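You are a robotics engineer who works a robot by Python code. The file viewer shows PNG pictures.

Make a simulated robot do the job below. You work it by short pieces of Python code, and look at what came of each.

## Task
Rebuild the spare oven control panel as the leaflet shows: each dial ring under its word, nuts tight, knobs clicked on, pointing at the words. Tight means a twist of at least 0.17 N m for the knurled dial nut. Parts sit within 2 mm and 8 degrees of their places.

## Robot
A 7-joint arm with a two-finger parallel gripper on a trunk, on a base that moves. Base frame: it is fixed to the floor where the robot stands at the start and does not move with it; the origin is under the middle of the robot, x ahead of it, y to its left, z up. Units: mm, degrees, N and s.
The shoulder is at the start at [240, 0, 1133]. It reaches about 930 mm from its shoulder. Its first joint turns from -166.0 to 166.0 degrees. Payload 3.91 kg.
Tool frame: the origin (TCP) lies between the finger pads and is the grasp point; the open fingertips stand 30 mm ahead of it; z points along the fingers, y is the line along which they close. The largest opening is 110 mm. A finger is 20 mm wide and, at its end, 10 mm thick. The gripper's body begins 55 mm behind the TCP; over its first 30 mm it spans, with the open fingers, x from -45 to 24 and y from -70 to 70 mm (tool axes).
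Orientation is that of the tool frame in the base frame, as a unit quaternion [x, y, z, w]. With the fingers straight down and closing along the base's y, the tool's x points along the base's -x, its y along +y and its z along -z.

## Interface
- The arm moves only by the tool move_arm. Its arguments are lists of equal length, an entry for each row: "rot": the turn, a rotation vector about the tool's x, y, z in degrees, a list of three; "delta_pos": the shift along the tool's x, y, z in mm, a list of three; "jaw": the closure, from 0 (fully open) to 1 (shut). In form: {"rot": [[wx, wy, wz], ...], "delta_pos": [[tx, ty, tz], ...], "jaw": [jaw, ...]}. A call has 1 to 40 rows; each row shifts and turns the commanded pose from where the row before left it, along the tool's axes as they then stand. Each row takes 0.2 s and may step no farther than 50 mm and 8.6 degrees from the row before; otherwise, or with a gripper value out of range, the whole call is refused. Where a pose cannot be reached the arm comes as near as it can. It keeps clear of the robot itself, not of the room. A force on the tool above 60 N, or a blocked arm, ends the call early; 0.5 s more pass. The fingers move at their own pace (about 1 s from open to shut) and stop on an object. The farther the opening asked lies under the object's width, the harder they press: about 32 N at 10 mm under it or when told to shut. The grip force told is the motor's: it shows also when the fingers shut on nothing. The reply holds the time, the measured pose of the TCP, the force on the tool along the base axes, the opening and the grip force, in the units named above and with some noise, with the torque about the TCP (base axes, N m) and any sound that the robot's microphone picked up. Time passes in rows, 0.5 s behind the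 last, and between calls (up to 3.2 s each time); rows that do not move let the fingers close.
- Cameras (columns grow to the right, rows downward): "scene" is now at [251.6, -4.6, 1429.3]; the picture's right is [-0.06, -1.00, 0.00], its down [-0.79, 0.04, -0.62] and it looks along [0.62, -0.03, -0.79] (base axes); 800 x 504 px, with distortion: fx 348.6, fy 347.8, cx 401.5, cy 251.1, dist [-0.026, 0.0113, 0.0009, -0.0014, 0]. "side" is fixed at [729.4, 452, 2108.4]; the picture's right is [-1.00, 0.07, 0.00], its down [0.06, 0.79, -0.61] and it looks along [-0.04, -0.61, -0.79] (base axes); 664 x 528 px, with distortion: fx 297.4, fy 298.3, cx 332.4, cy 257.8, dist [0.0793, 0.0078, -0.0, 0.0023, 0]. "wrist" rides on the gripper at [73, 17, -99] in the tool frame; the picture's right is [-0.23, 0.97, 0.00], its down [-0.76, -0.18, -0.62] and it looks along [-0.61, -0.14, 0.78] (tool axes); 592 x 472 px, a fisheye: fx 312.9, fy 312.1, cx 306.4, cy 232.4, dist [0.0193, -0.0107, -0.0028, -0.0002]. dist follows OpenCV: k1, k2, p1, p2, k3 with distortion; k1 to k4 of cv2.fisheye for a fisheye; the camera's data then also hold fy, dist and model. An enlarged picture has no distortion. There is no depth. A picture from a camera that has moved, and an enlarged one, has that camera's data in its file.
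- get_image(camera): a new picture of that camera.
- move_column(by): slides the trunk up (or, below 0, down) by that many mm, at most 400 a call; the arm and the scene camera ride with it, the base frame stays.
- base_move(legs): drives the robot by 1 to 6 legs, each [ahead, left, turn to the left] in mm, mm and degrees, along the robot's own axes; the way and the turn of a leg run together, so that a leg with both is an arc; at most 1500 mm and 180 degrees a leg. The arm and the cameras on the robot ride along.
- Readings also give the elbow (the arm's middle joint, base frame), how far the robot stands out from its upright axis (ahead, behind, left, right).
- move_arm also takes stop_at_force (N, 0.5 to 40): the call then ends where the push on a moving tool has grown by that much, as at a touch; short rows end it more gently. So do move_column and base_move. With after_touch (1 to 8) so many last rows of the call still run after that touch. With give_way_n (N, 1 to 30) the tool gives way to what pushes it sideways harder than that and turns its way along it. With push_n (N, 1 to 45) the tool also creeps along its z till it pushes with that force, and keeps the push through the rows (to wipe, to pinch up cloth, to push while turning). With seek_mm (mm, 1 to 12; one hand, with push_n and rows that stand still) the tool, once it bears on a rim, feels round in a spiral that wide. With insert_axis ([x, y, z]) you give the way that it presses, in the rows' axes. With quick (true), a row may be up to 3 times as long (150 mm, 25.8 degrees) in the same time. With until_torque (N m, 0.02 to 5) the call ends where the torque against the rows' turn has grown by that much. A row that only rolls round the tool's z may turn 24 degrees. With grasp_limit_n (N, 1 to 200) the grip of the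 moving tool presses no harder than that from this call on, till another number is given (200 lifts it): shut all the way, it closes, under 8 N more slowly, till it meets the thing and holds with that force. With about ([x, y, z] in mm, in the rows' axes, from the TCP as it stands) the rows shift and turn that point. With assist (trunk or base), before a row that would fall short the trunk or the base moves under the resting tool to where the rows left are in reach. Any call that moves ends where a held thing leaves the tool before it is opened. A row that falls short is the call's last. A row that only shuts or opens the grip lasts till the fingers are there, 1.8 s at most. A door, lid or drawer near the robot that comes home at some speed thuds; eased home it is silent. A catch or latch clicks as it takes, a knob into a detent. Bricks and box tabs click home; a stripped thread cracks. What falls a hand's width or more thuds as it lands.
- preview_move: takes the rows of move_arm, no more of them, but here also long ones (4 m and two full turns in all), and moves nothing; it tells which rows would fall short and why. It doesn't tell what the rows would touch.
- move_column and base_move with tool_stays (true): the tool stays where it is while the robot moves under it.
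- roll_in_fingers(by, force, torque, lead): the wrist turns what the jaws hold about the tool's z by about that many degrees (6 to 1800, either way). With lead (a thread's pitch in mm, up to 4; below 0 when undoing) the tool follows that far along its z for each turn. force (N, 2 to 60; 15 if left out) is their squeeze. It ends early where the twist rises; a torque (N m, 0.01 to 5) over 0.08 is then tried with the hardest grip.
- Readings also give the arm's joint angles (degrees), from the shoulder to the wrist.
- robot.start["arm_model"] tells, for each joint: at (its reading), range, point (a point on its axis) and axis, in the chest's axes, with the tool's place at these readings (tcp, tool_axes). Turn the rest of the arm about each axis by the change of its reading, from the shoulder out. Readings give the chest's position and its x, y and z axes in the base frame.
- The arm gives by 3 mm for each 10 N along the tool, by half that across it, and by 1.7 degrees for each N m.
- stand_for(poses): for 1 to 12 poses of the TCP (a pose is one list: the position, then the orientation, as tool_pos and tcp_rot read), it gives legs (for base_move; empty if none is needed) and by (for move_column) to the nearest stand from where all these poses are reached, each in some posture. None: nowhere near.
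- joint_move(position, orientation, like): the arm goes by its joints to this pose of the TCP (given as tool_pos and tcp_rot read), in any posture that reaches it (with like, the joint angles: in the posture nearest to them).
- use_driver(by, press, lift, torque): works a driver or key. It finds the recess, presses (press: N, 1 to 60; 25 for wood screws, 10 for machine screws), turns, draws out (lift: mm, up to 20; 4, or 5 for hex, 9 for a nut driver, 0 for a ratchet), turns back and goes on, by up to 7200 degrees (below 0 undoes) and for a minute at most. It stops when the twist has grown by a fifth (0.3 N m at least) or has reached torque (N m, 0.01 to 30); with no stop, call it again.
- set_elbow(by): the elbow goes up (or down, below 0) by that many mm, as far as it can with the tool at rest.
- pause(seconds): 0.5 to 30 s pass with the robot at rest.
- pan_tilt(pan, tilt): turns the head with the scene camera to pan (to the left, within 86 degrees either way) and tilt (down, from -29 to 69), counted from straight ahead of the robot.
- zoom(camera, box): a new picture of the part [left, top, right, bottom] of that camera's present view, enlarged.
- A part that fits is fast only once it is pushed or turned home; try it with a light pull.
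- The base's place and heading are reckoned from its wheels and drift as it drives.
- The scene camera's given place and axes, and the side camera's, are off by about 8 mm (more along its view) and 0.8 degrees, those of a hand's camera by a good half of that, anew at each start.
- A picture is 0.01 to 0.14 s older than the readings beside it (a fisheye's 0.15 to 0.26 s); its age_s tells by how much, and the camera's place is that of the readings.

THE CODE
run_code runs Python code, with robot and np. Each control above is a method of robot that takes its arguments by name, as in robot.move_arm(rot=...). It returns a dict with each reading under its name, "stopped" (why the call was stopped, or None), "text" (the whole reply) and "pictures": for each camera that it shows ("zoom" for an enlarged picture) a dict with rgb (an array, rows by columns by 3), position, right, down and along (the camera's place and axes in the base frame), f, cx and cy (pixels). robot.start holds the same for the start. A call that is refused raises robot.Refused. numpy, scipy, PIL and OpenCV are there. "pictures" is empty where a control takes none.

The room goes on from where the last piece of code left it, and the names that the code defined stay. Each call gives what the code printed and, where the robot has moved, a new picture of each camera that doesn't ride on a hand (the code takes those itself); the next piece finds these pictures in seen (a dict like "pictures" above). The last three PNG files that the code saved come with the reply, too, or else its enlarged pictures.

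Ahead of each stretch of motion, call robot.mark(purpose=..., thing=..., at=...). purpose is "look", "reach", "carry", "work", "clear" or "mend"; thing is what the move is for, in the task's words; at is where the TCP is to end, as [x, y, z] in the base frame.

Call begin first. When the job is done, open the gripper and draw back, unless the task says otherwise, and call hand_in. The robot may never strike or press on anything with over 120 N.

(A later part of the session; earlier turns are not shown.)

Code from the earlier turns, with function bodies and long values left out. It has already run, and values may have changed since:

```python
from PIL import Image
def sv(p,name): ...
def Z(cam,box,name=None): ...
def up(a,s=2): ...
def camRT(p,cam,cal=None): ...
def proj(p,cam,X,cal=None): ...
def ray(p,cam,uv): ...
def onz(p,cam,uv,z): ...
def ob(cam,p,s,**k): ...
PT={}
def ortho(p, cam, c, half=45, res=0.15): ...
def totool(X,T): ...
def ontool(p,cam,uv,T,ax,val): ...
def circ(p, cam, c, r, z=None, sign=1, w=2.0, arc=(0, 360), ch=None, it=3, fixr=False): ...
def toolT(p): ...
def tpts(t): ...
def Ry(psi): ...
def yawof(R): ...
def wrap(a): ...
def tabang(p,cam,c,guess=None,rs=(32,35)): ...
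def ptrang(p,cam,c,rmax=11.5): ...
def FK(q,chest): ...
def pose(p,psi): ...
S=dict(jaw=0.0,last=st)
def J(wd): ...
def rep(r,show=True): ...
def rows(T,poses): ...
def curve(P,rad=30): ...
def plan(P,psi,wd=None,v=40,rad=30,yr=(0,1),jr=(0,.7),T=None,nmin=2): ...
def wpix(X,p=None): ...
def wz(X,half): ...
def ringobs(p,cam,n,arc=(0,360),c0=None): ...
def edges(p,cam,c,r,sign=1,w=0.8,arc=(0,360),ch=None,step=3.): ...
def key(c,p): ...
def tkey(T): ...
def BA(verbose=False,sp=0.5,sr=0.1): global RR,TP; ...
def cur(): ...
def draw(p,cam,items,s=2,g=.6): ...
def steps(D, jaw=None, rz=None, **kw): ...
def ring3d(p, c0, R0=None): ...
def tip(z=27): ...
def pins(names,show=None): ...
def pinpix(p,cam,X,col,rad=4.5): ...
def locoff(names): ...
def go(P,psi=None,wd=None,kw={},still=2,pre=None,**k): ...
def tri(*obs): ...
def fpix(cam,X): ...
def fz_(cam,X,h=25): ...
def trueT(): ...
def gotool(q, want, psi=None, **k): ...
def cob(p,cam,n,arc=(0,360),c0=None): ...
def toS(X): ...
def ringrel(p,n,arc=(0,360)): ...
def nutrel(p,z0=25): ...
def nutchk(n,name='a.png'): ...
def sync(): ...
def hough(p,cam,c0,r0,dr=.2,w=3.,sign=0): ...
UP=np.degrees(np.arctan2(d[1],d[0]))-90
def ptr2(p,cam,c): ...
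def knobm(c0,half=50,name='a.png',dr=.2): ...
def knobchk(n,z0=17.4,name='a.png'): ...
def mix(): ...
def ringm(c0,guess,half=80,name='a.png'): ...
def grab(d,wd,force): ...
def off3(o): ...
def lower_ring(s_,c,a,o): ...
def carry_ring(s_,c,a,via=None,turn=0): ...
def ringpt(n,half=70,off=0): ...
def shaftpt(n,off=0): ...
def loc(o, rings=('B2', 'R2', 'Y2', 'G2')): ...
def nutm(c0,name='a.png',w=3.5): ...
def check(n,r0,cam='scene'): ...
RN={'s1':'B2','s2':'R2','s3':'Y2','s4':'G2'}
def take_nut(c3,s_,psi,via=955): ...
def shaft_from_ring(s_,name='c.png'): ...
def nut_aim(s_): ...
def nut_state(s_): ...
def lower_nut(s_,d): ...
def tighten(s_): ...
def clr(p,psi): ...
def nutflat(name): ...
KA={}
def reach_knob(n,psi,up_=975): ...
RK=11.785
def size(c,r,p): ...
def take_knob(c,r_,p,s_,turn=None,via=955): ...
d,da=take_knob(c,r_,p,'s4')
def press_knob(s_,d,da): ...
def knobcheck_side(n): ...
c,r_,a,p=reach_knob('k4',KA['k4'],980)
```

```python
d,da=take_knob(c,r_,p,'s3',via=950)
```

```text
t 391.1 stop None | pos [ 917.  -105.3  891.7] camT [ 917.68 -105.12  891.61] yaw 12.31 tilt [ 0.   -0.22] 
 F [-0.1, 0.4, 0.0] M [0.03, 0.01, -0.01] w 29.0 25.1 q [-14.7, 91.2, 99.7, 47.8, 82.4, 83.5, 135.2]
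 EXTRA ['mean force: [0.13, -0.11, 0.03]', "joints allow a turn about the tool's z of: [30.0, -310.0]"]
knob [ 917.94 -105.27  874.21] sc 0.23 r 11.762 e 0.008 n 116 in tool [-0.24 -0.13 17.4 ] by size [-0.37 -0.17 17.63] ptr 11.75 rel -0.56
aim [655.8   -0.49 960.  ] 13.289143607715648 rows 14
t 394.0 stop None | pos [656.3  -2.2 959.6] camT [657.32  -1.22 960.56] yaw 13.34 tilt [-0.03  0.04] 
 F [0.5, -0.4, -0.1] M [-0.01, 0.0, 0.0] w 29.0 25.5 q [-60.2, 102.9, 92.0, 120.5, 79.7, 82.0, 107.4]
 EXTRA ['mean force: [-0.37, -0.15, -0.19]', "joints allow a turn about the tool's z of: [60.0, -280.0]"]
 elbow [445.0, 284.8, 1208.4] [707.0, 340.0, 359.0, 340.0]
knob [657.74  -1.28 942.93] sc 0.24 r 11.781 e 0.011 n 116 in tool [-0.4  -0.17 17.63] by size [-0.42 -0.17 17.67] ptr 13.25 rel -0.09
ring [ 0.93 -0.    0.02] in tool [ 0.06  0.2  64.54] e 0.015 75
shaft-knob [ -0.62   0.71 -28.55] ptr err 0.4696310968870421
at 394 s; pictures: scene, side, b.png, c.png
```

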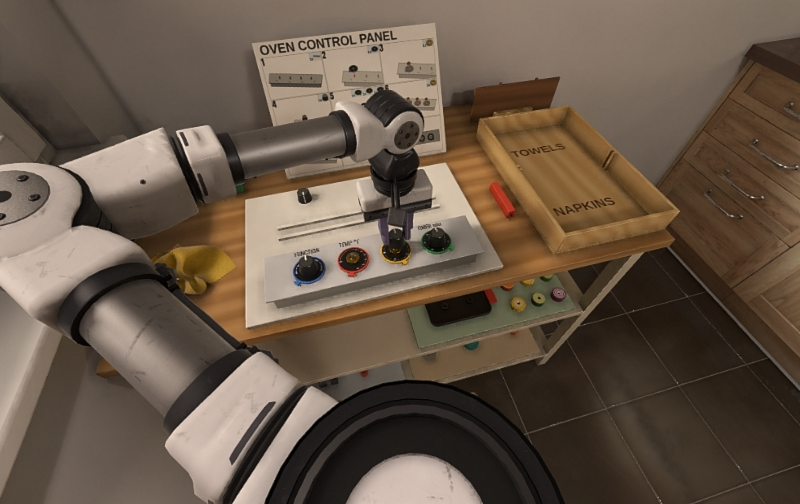

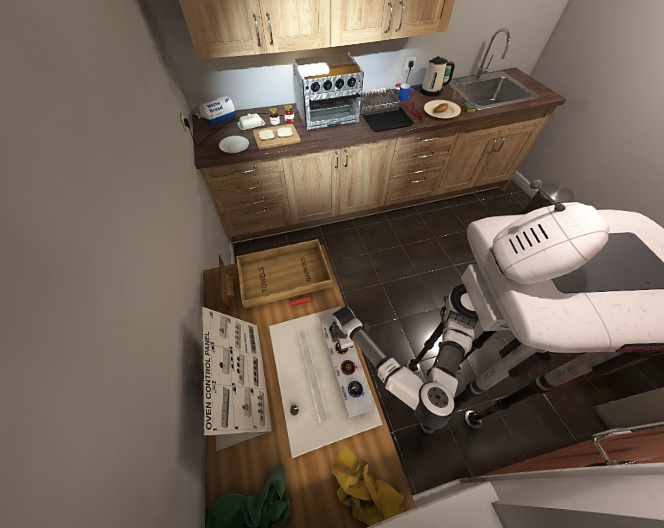

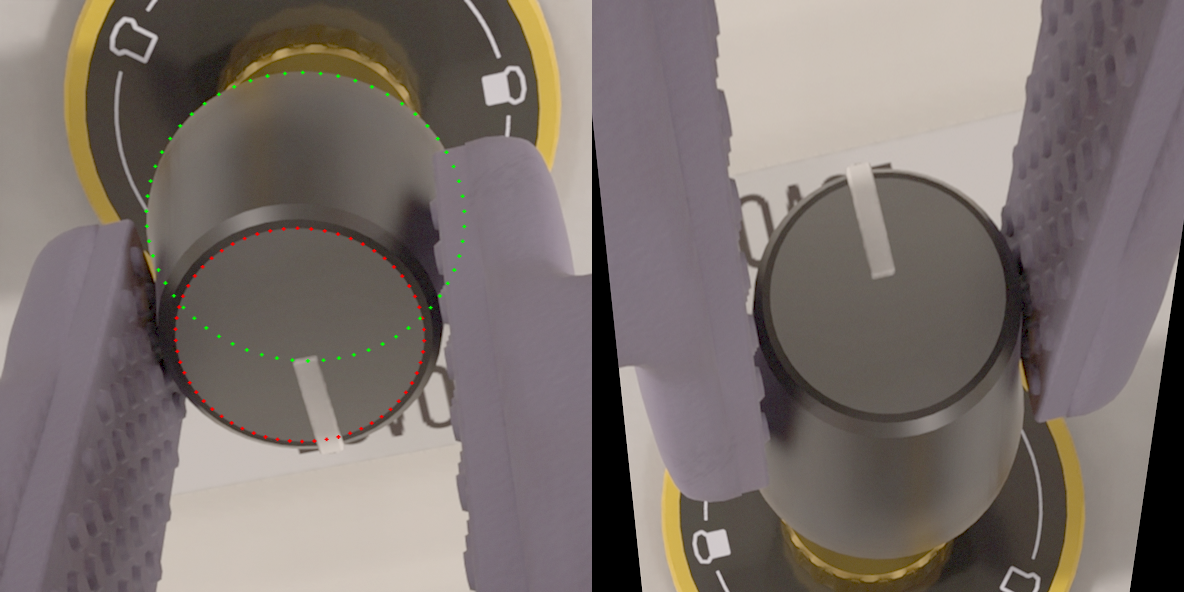

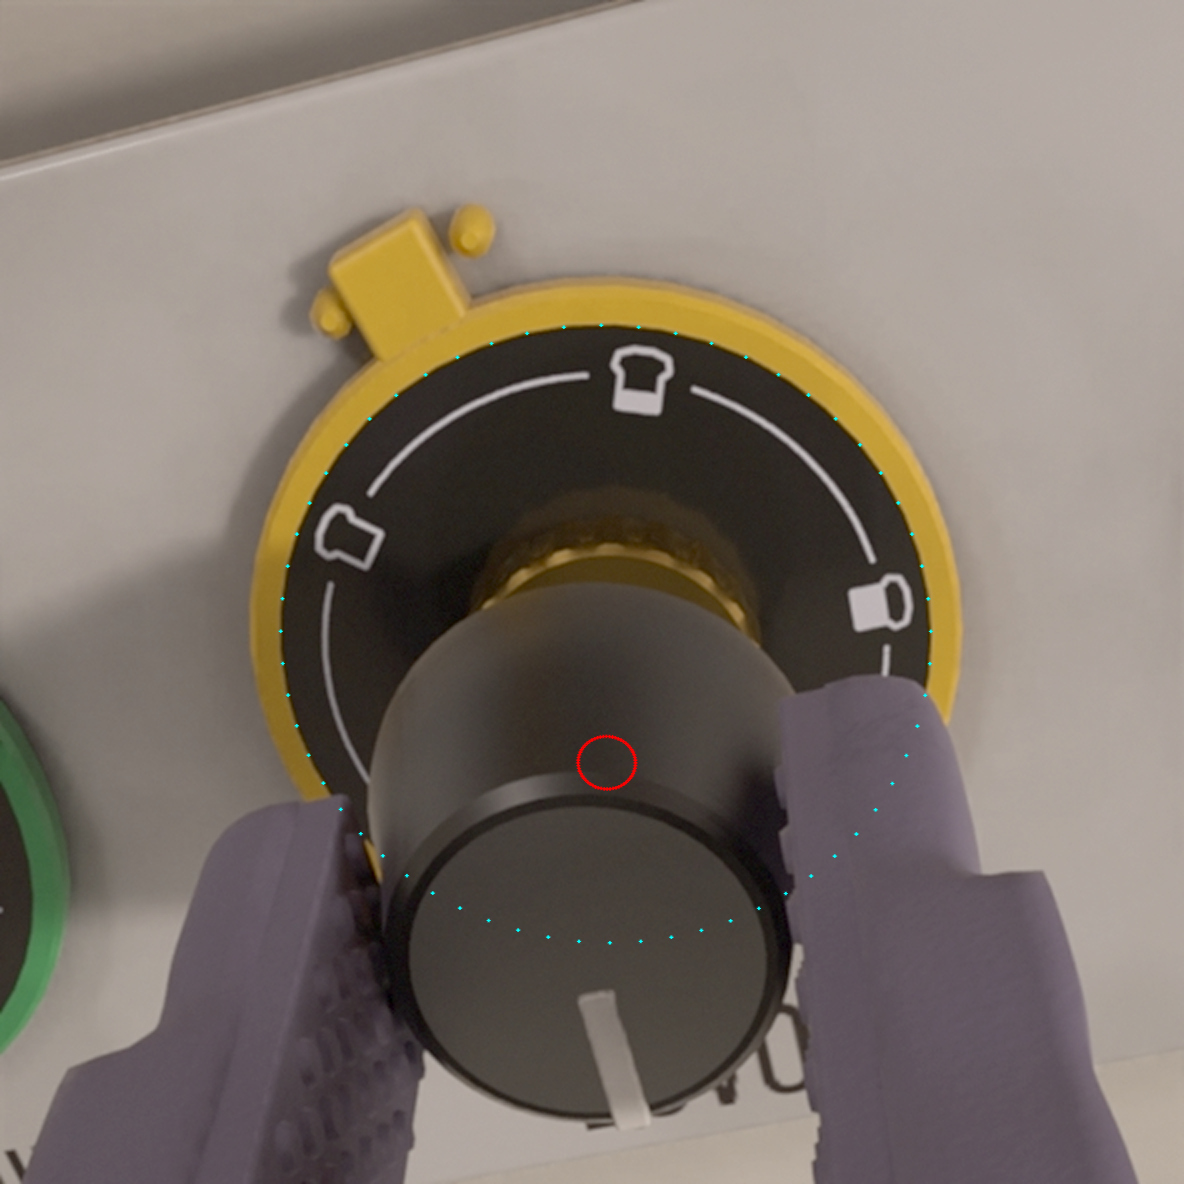

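```python
press_knob('s3',d,da*.6)
```

```text
t 397.5 stop stopped in row 15: the force on the tool changed by as much as was asked; the commanded pose now lies on the row's line, as far along as the tool got | pos [656.5  -0.2 937.7] camT [655.02  -1.29 939.16] yaw 13.31 tilt [-0.03 -0.03] 
 F [-0.7, 1.8, 1.4] M [0.0, -0.06, 0.0] w 29.0 25.0 q [-60.0, 101.4, 94.6, 120.8, 82.4, 80.4, 107.0]
 EXTRA ["joints allow a turn about the tool's z of: [60.0, -280.0]", 'heard: snap', "stopped in row 15: the force on the tool changed by as much as was asked; the commanded pose now lies on the row's line, as far along as the tool got"]
knob [655.33  -1.33 921.76] sc 0.24 r 11.761 e 0.007 n 116 in tool [-0.3 -0.1 17.4] by size [-0.45 -0.14 17.64] ptr 13.25 rel -0.06
ring in tool [-0.33 -0.77 43.14] 0.015294853855131407 65 knob - ring [-0.02  0.65 25.5 ]
t 398.3 stop None | pos [656.5  -0.2 937.7] camT [654.96  -1.31 939.07] yaw 13.32 tilt [0.05 0.  ] 
 F [3.0, 1.7, -2.1] M [0.0, -0.07, 0.02] w 29.0 24.9 q [-60.0, 101.5, 94.5, 121.0, 82.4, 80.3, 106.8]
 EXTRA ['mean force: [2.75, 2.31, -2.02]', "joints allow a turn about the tool's z of: [60.0, -280.0]"]
knob [655.29  -1.34 921.67] sc 0.24 r 11.767 e 0.007 n 116 in tool [-0.3 -0.1 17.4] by size [-0.41 -0.13 17.58] ptr 13.25 rel -0.07
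ring in tool [-0.31 -0.77 43.12] 0.015714264898388564 65 knob - ring [-0.07  0.64 25.54]
at 398 s; pictures: scene, side, b.png, a.png
```

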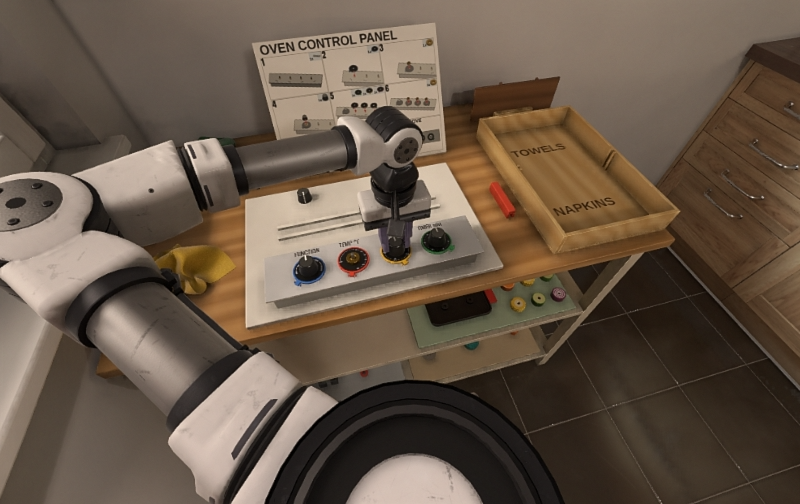

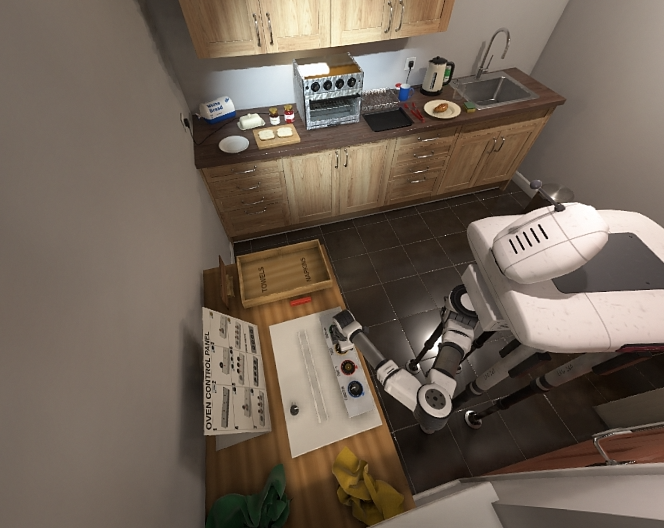

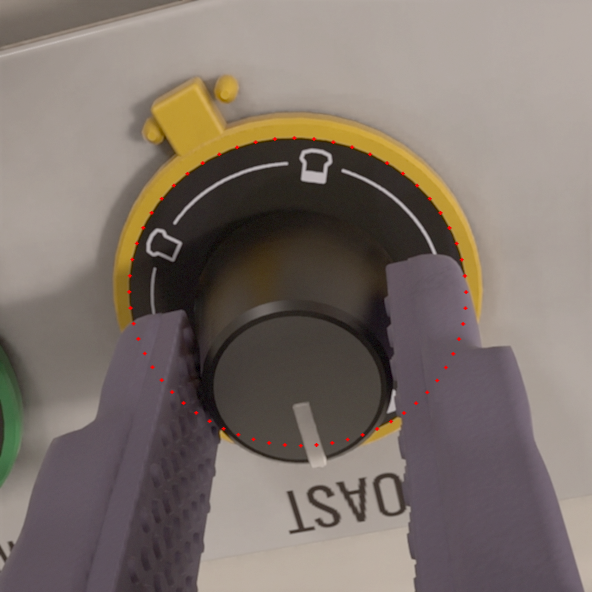

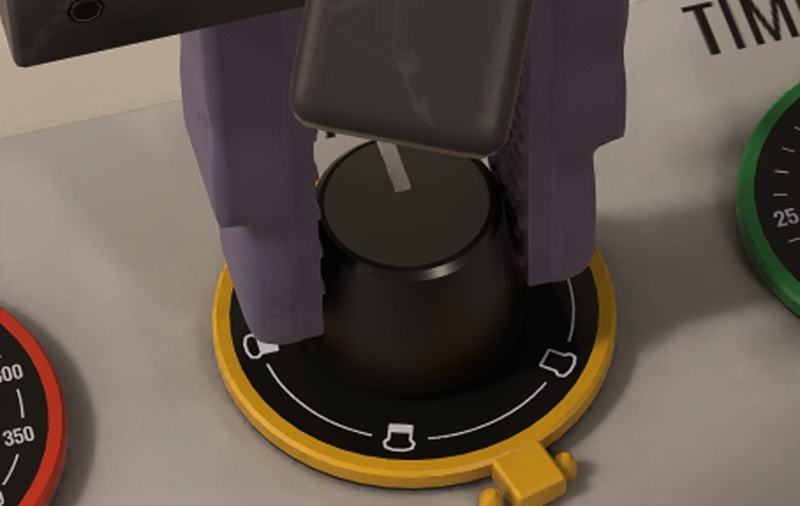

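```python
robot.mark(purpose='clear',thing='knob',at=S['last']['tool_pos'])
steps([[0,0,0]],jaw=J(44))
knobcheck_side('k2')
c,r_,a,p=reach_knob('k2',KA['k2']-180,982)
```

```text
t 399.5 stop None | pos [656.5  -0.1 937.7] camT [655.03  -1.29 939.07] yaw 13.31 tilt [-0.02 -0.03] 
 F [0.2, -0.9, 0.0] M [0.02, -0.02, 0.01] w 43.6 0.1 q [-60.0, 101.4, 94.6, 120.9, 82.4, 80.3, 107.0]
 EXTRA ['mean force: [-0.02, 0.15, 0.11]', "joints allow a turn about the tool's z of: [60.0, -280.0]"]
k2 0.24596445198016575 [ 0.2 -0.3  0. ] 193.66783496933502
aim [853.96 204.79 914.  ] 13.667834969335019 rows 14
t 402.4 stop None | pos [853.6 203.1 912.8] camT [854.41 204.23 913.38] yaw 13.33 tilt [-0.09 -0.09] 
 F [-0.6, 0.1, 0.9] M [-0.02, -0.04, -0.01] w 46.9 0.1 q [-50.1, 93.6, 97.9, 64.2, 83.1, 84.7, 153.2]
 EXTRA ['mean force: [-0.1, 0.02, -0.72]', "joints allow a turn about the tool's z of: [10.0, -330.0]"]
 elbow [500.0, 254.4, 1152.4] [902.0, 340.0, 340.0, 340.0]
knob [854.82 205.89 874.52] sc 0.24 r 11.725 e 0.006 n 116 in tool [-0.85  1.57 38.86] by size [-1.22  1.46 39.58] ptr 193.25000000000003 rel 179.92
at 402 s; pictures: scene, side, a.png
```

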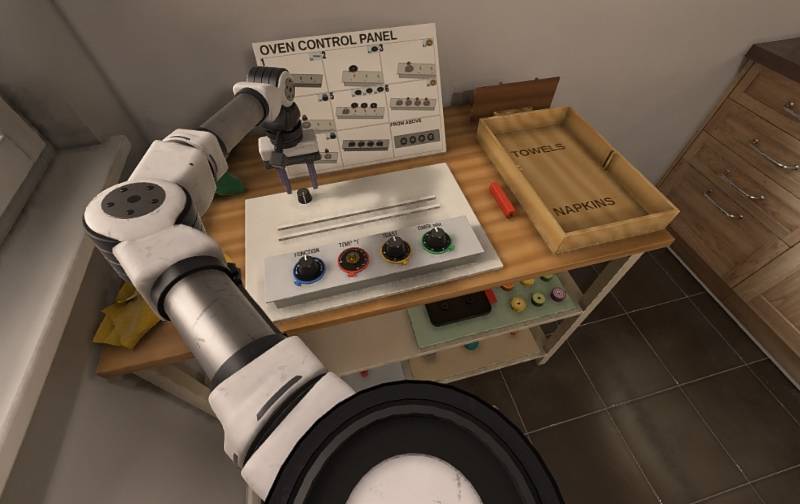

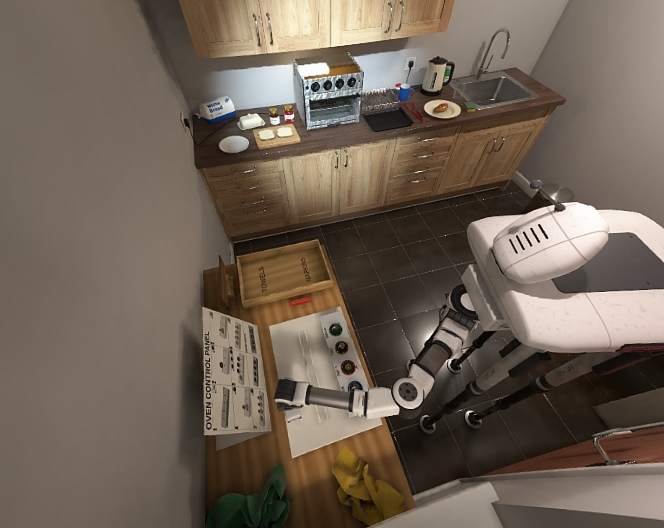

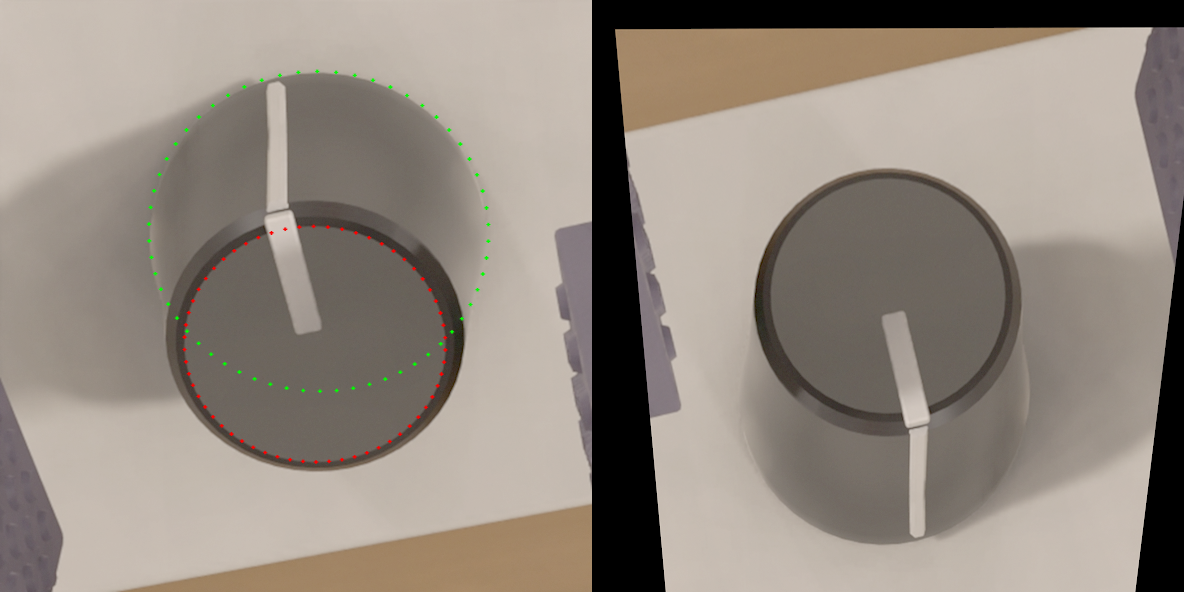

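```python
d,da=take_knob(c,r_,p,'s2',turn=1,via=950)
```

```text
t 405.1 stop None | pos [854.9 204.2 890.5] camT [854.68 204.81 890.71] yaw 13.39 tilt [-0.22 -0.03] 
 F [0.1, 0.7, -0.7] M [0.01, 0.0, -0.02] w 29.0 25.3 q [-49.7, 91.9, 98.9, 63.5, 84.2, 83.0, 153.5]
 EXTRA ['mean force: [-0.03, -0.13, -0.11]', "joints allow a turn about the tool's z of: [10.0, -330.0]"]
knob [855.21 204.67 873.31] sc 0.24 r 11.844 e 0.007 n 116 in tool [-0.55 -0.27 17.4 ] by size [-0.19 -0.16 16.81] ptr 193.25000000000003 rel 179.86
aim [638.35  79.2  960.  ] 193.19820387244798 rows 30
t 411.2 stop None | pos [637.4  79.9 958.7] camT [638.93  79.11 960.07] yaw -167.02 tilt [-0.05 -0.09] 
 F [0.5, -0.5, -0.4] M [0.02, 0.0, 0.01] w 29.0 25.6 q [-72.8, 105.6, 93.4, 122.7, 78.5, 78.9, -61.4]
 EXTRA ['mean force: [0.02, 0.33, 0.09]', "joints allow a turn about the tool's z of: [230.0, -110.0]"]
 elbow [376.5, 321.8, 1228.2] [739.0, 340.0, 397.0, 340.0]
knob [638.77  79.23 943.26] sc 0.24 r 11.789 e 0.008 n 116 in tool [-0.12 -0.18 16.81] by size [-0.09 -0.17 16.76] ptr 13.25 rel -179.73
ring [-0.2 -0.8  0.5] in tool [-0.28  0.19 63.57] e 0.016 72
shaft-knob [ -0.87  -0.71 -28.51] ptr err 0.4696310968870421
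at 411 s; pictures: scene, side, b.png, c.png
```

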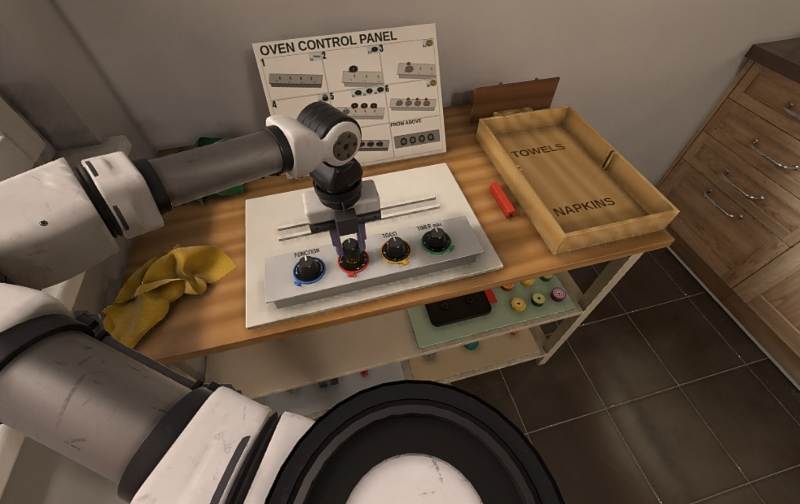

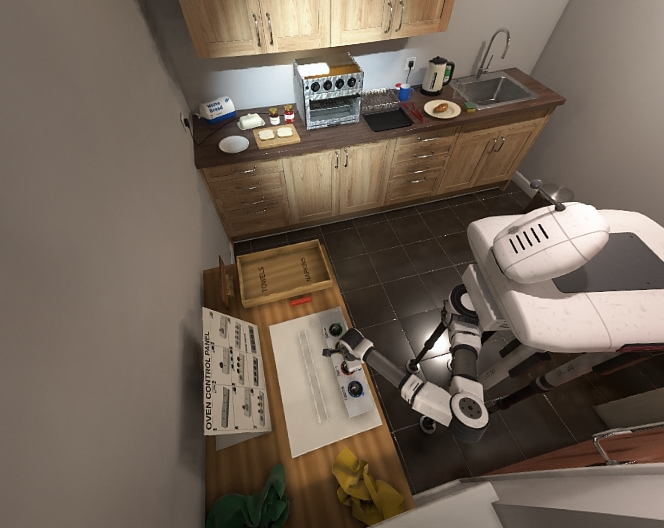

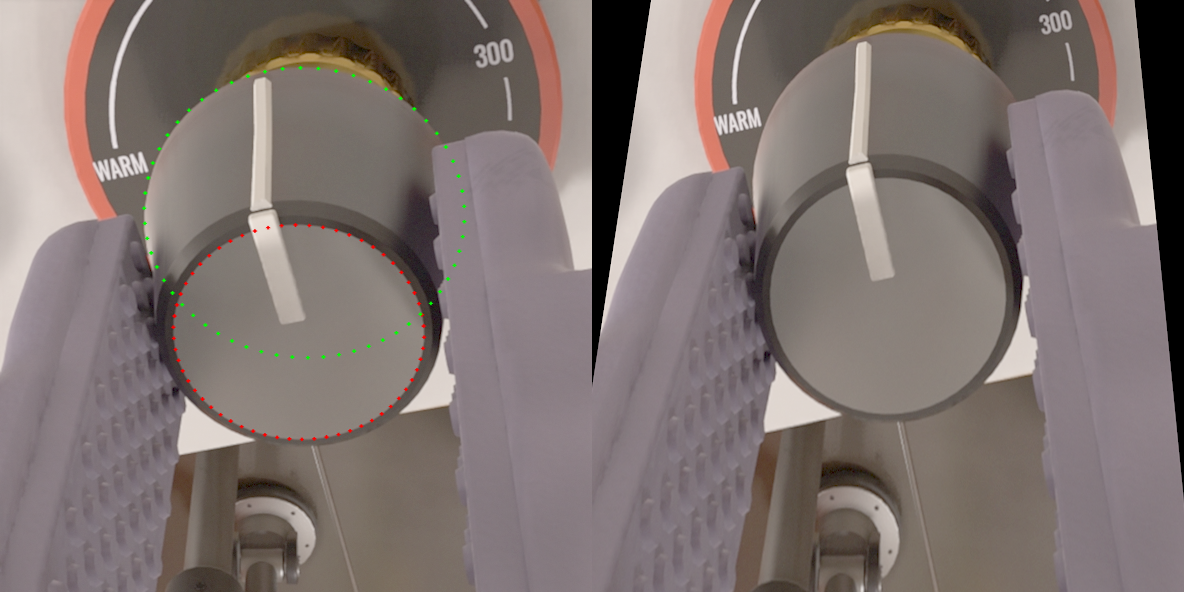

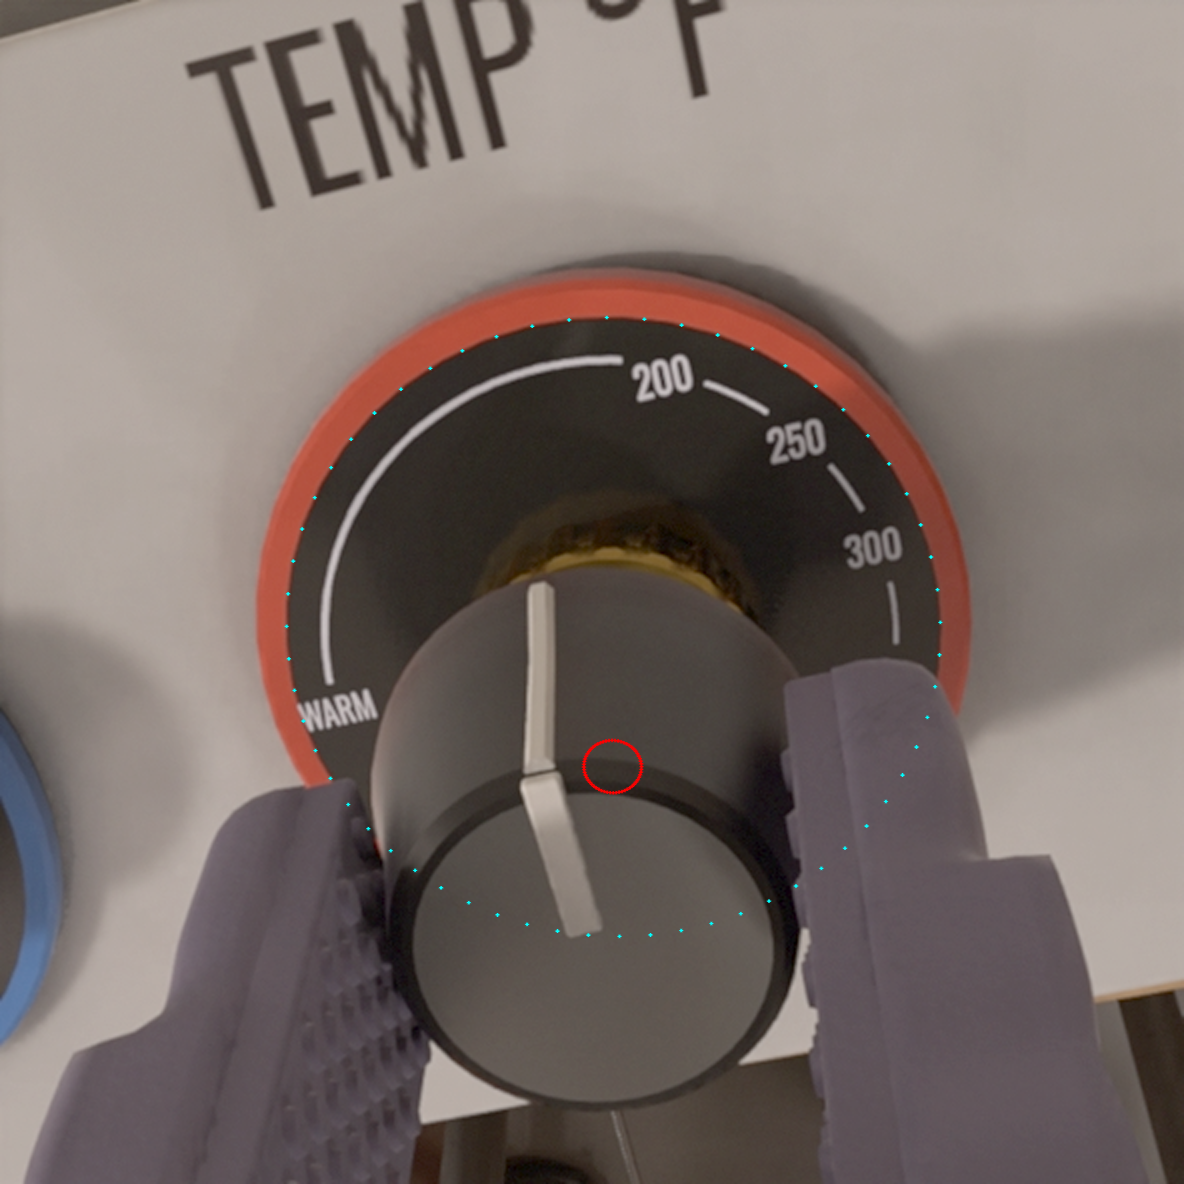

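```python
press_knob('s2',d,da*.6)
```

```text
t 414.6 stop stopped in row 15: the force on the tool changed by as much as was asked; the commanded pose now lies on the row's line, as far along as the tool got | pos [637.2  79.4 938.6] camT [638.44  78.93 937.22] yaw -167.01 tilt [ 0.06 -0.02] 
 F [0.2, 1.5, 1.1] M [0.04, -0.02, 0.03] w 29.0 25.2 q [-72.2, 104.3, 96.1, 123.1, 81.2, 77.2, -62.2]
 EXTRA ["joints allow a turn about the tool's z of: [230.0, -110.0]", 'heard: snap', "stopped in row 15: the force on the tool changed by as much as was asked; the commanded pose now lies on the row's line, as far along as the tool got"]
knob [637.88  79.07 919.82] sc 0.24 r 11.853 e 0.007 n 116 in tool [-0.53 -0.27 17.4 ] by size [-0.12 -0.14 16.72] ptr 13.5 rel -179.49
ring in tool [ 0.62 -0.1  42.24] 0.015222718310820227 67 knob - ring [-0.77 -0.12 25.52]
t 415.5 stop None | pos [637.2  79.4 938.7] camT [638.5   78.91 937.14] yaw -167.01 tilt [ 0.04 -0.03] 
 F [0.2, -0.7, -1.9] M [0.02, -0.05, 0.03] w 29.0 25.0 q [-72.2, 104.3, 96.1, 123.1, 81.2, 77.2, -62.1]
 EXTRA ['mean force: [-0.28, 0.32, -2.3]', "joints allow a turn about the tool's z of: [230.0, -110.0]"]
knob [637.94  79.03 919.74] sc 0.24 r 11.853 e 0.006 n 116 in tool [-0.53 -0.26 17.4 ] by size [-0.12 -0.14 16.71] ptr 13.25 rel -179.74
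ring in tool [ 0.63 -0.1  42.23] 0.015175448369138422 67 knob - ring [-0.76 -0.11 25.51]
at 416 s; pictures: scene, side, b.png, a.png
```

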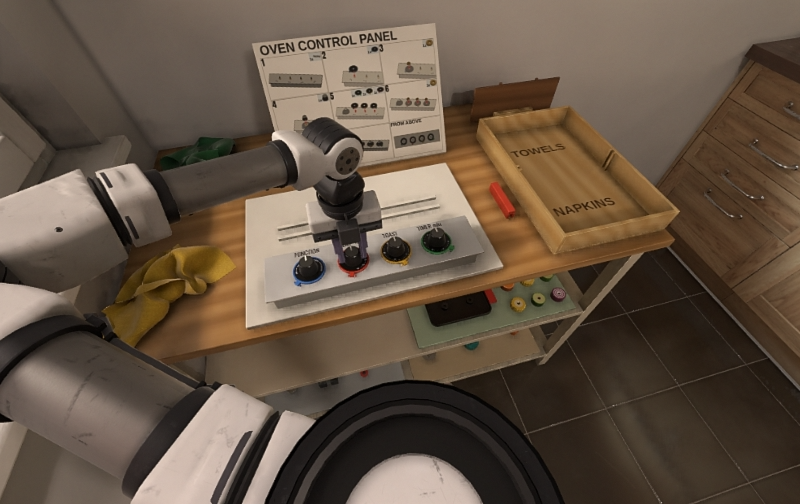

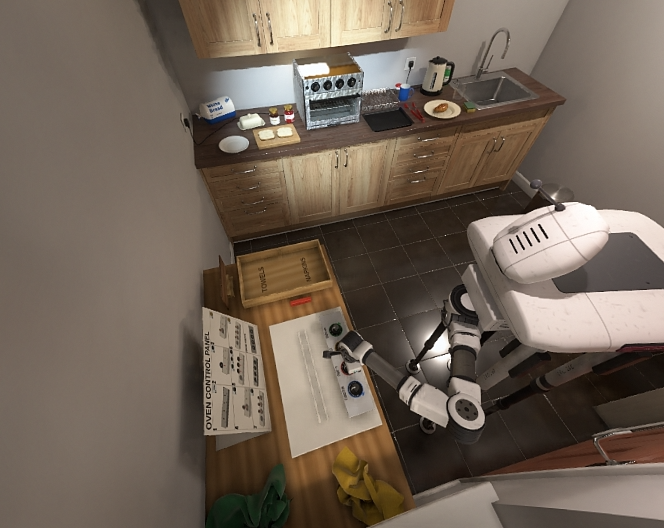

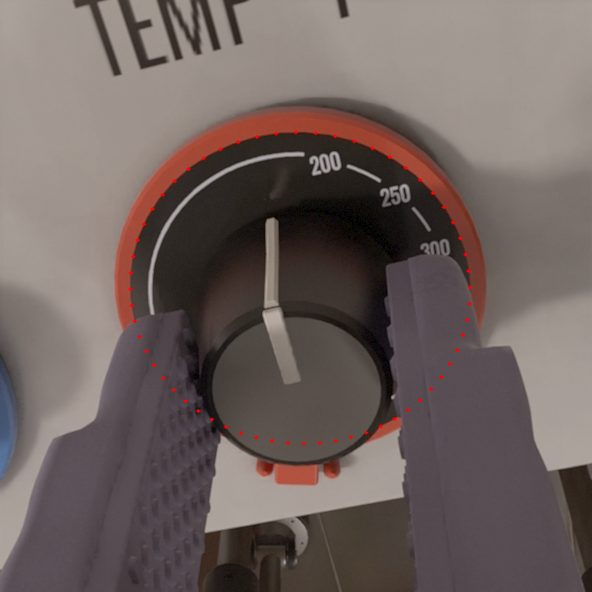

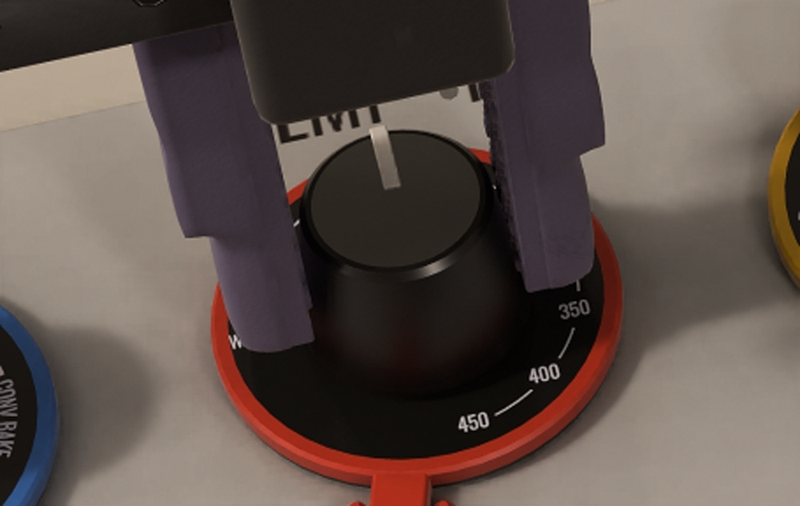

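```python
robot.mark(purpose='clear',thing='knob',at=[635,85,1110])
steps([[0,0,0]],jaw=J(44))
t=mix(); P=[[t[0],t[1],1000],[635,85,1110]]; k=dict(rad=30,jr=(.2,.9))
pv=robot.preview_move(**plan(P,S['psi'],110,**k))['text']; assert 'every row' in pv, pv
go(P,None,110,**k)
for s_ in ['s1','s2','s3','s4']:
    p=fz_('scene',[*PT[s_][:2],908],28); cr=circ(p,'scene',PT[RN[s_]],27,arc=(70,300)); h=hough(p,'scene',[*PT[s_][:2],921.6],11.8,.1,w=2.5,sign=-1)
    print(s_,'ring off',(cr[0]-PT[s_])[:2],'r %.2f'%cr[1],'knob off',(h[1]-PT[s_])[:2],'pointer err %.1f'%wrap(ptrang(p,'scene',h[1]+[0,0,.4])[1]-UP))
Image.fromarray(up(Z('scene',[260,205,490,315])['rgb'])).save('a.png'); sv(Z('scene',[385,115,445,155]),'b.png')
```

```text
t 416.3 stop None | pos [638.5  79.1 938.2] camT [638.93  78.76 938.73] yaw -167.04 tilt [0.06 0.04] 
 F [-0.1, -0.3, 0.0] M [0.0, 0.0, -0.01] w 43.8 0.0 q [-72.2, 104.4, 96.0, 123.1, 81.1, 77.3, -62.1]
 EXTRA ['mean force: [-0.28, 0.12, -1.27]', "joints allow a turn about the tool's z of: [230.0, -110.0]"]
aim [ 635   85 1110] 192.91642521431575 rows 9
t 418.2 stop None | pos [ 632.5   84.8 1110. ] camT [ 634.14   84.44 1110.79] yaw -167.01 tilt [-0.22 -0.07] 
 F [0.4, -0.1, 1.2] M [-0.01, 0.0, -0.02] w 110.1 0.1 q [-75.7, 111.6, 73.9, 115.9, 63.5, 94.1, -57.2]
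 EXTRA ['mean force: [0.29, 0.1, 0.12]', "joints allow a turn about the tool's z of: [230.0, -30.0]"]
 elbow [355.1, 311.1, 1274.7] [734.0, 340.0, 389.0, 340.0]
s1 ring off [-0.04  0.42] r 27.04 knob off [-0.4  0. ] pointer err -0.4
s2 ring off [0.43 0.14] r 27.07 knob off [-0.1 -0.1] pointer err 0.1
s3 ring off [ 0.14 -0.43] r 27.05 knob off [0.1 0.1] pointer err 0.3
s4 ring off [-0.02  0.5 ] r 27.07 knob off [-0.2 -0.2] pointer err -0.6
at 418 s; pictures: scene, side, a.png, b.png
```

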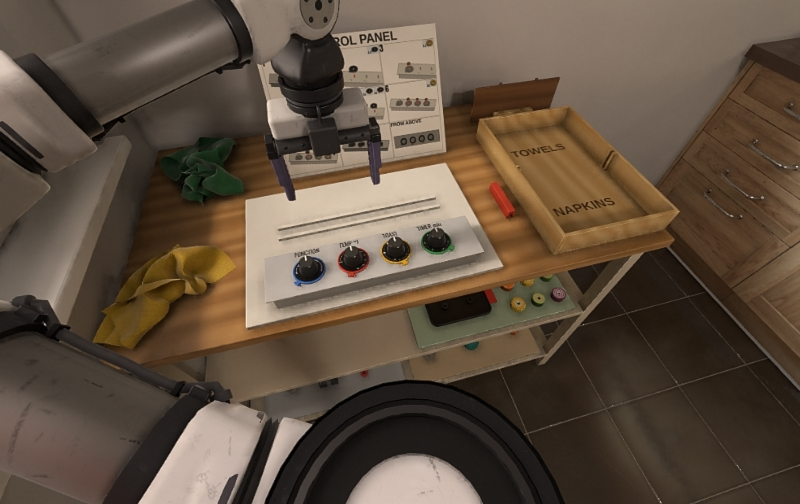

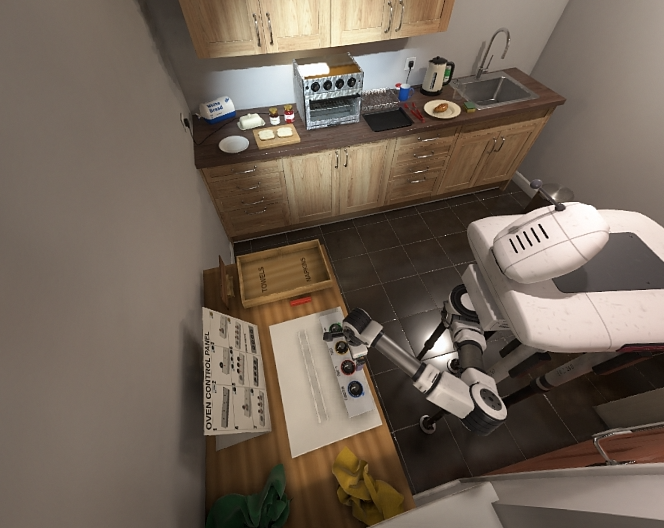

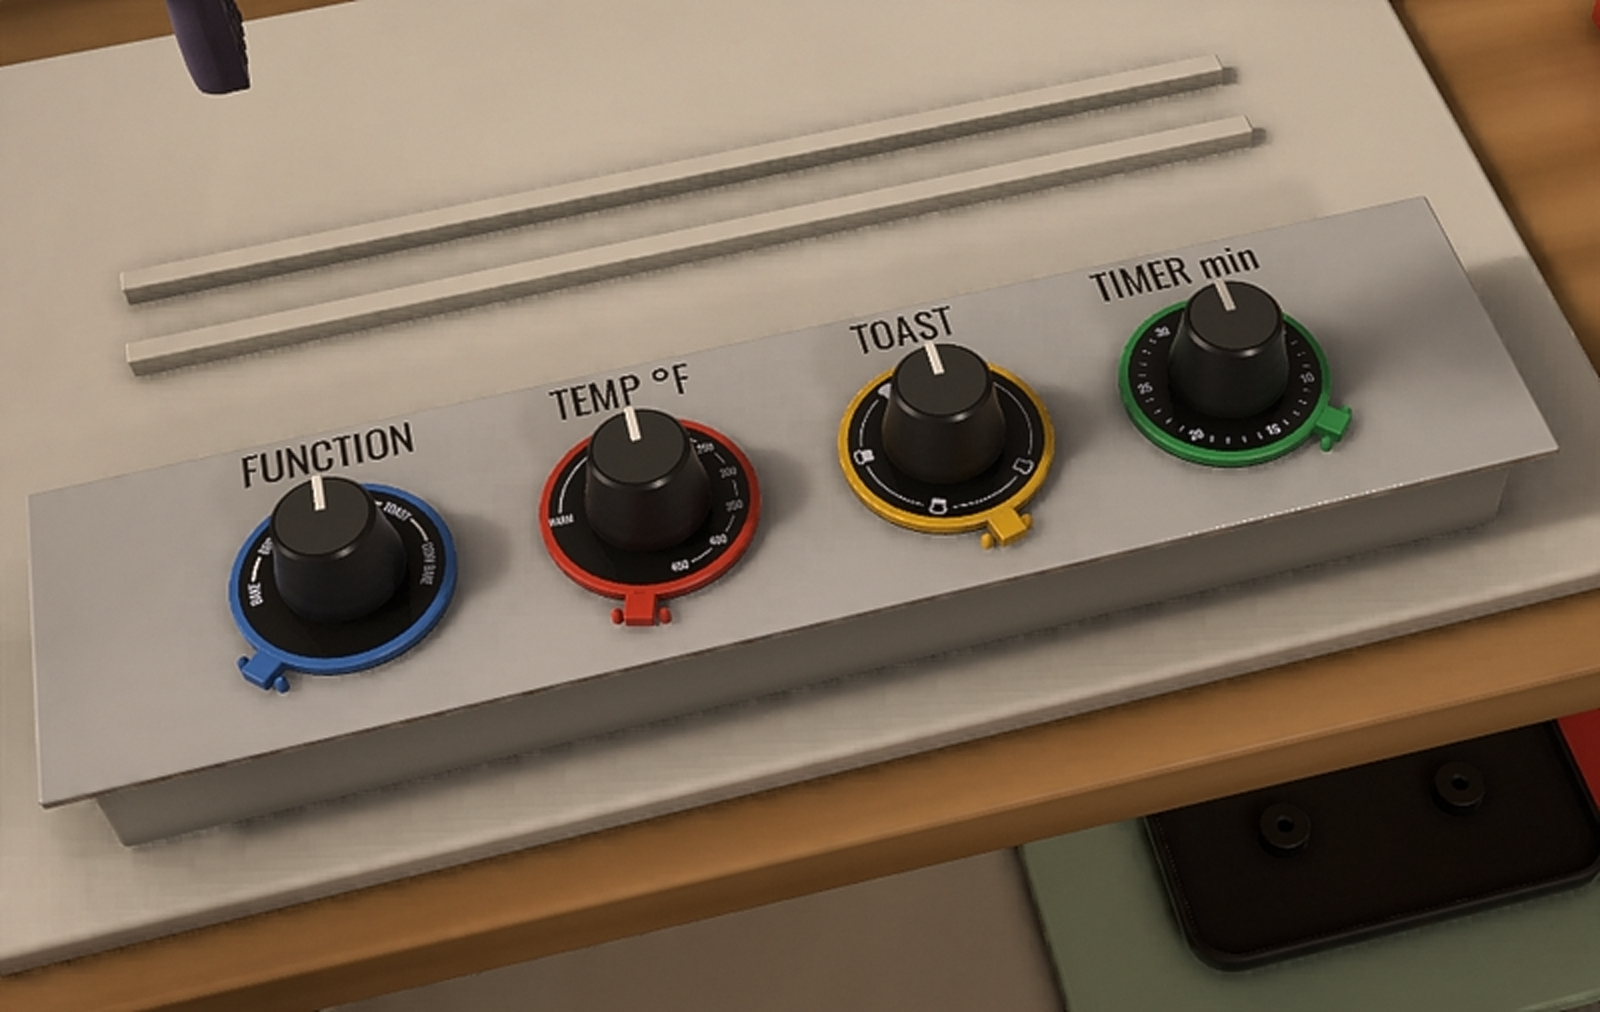

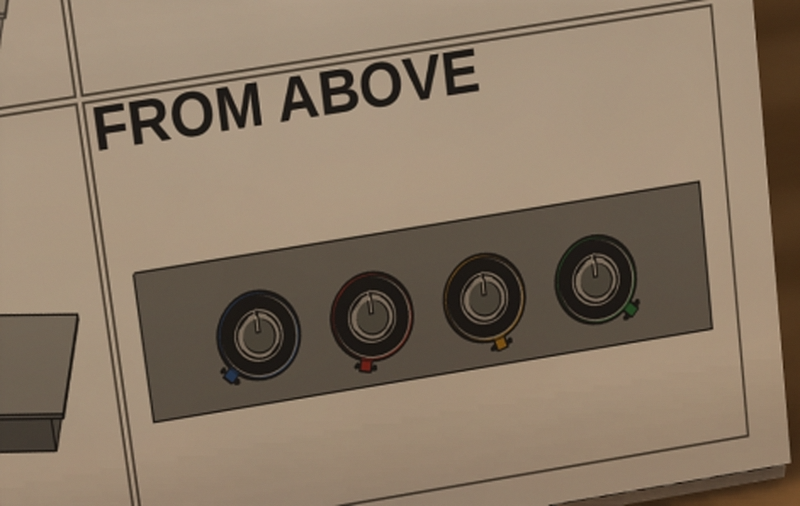

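Request:
hand_in()

```text
Handed in.
```

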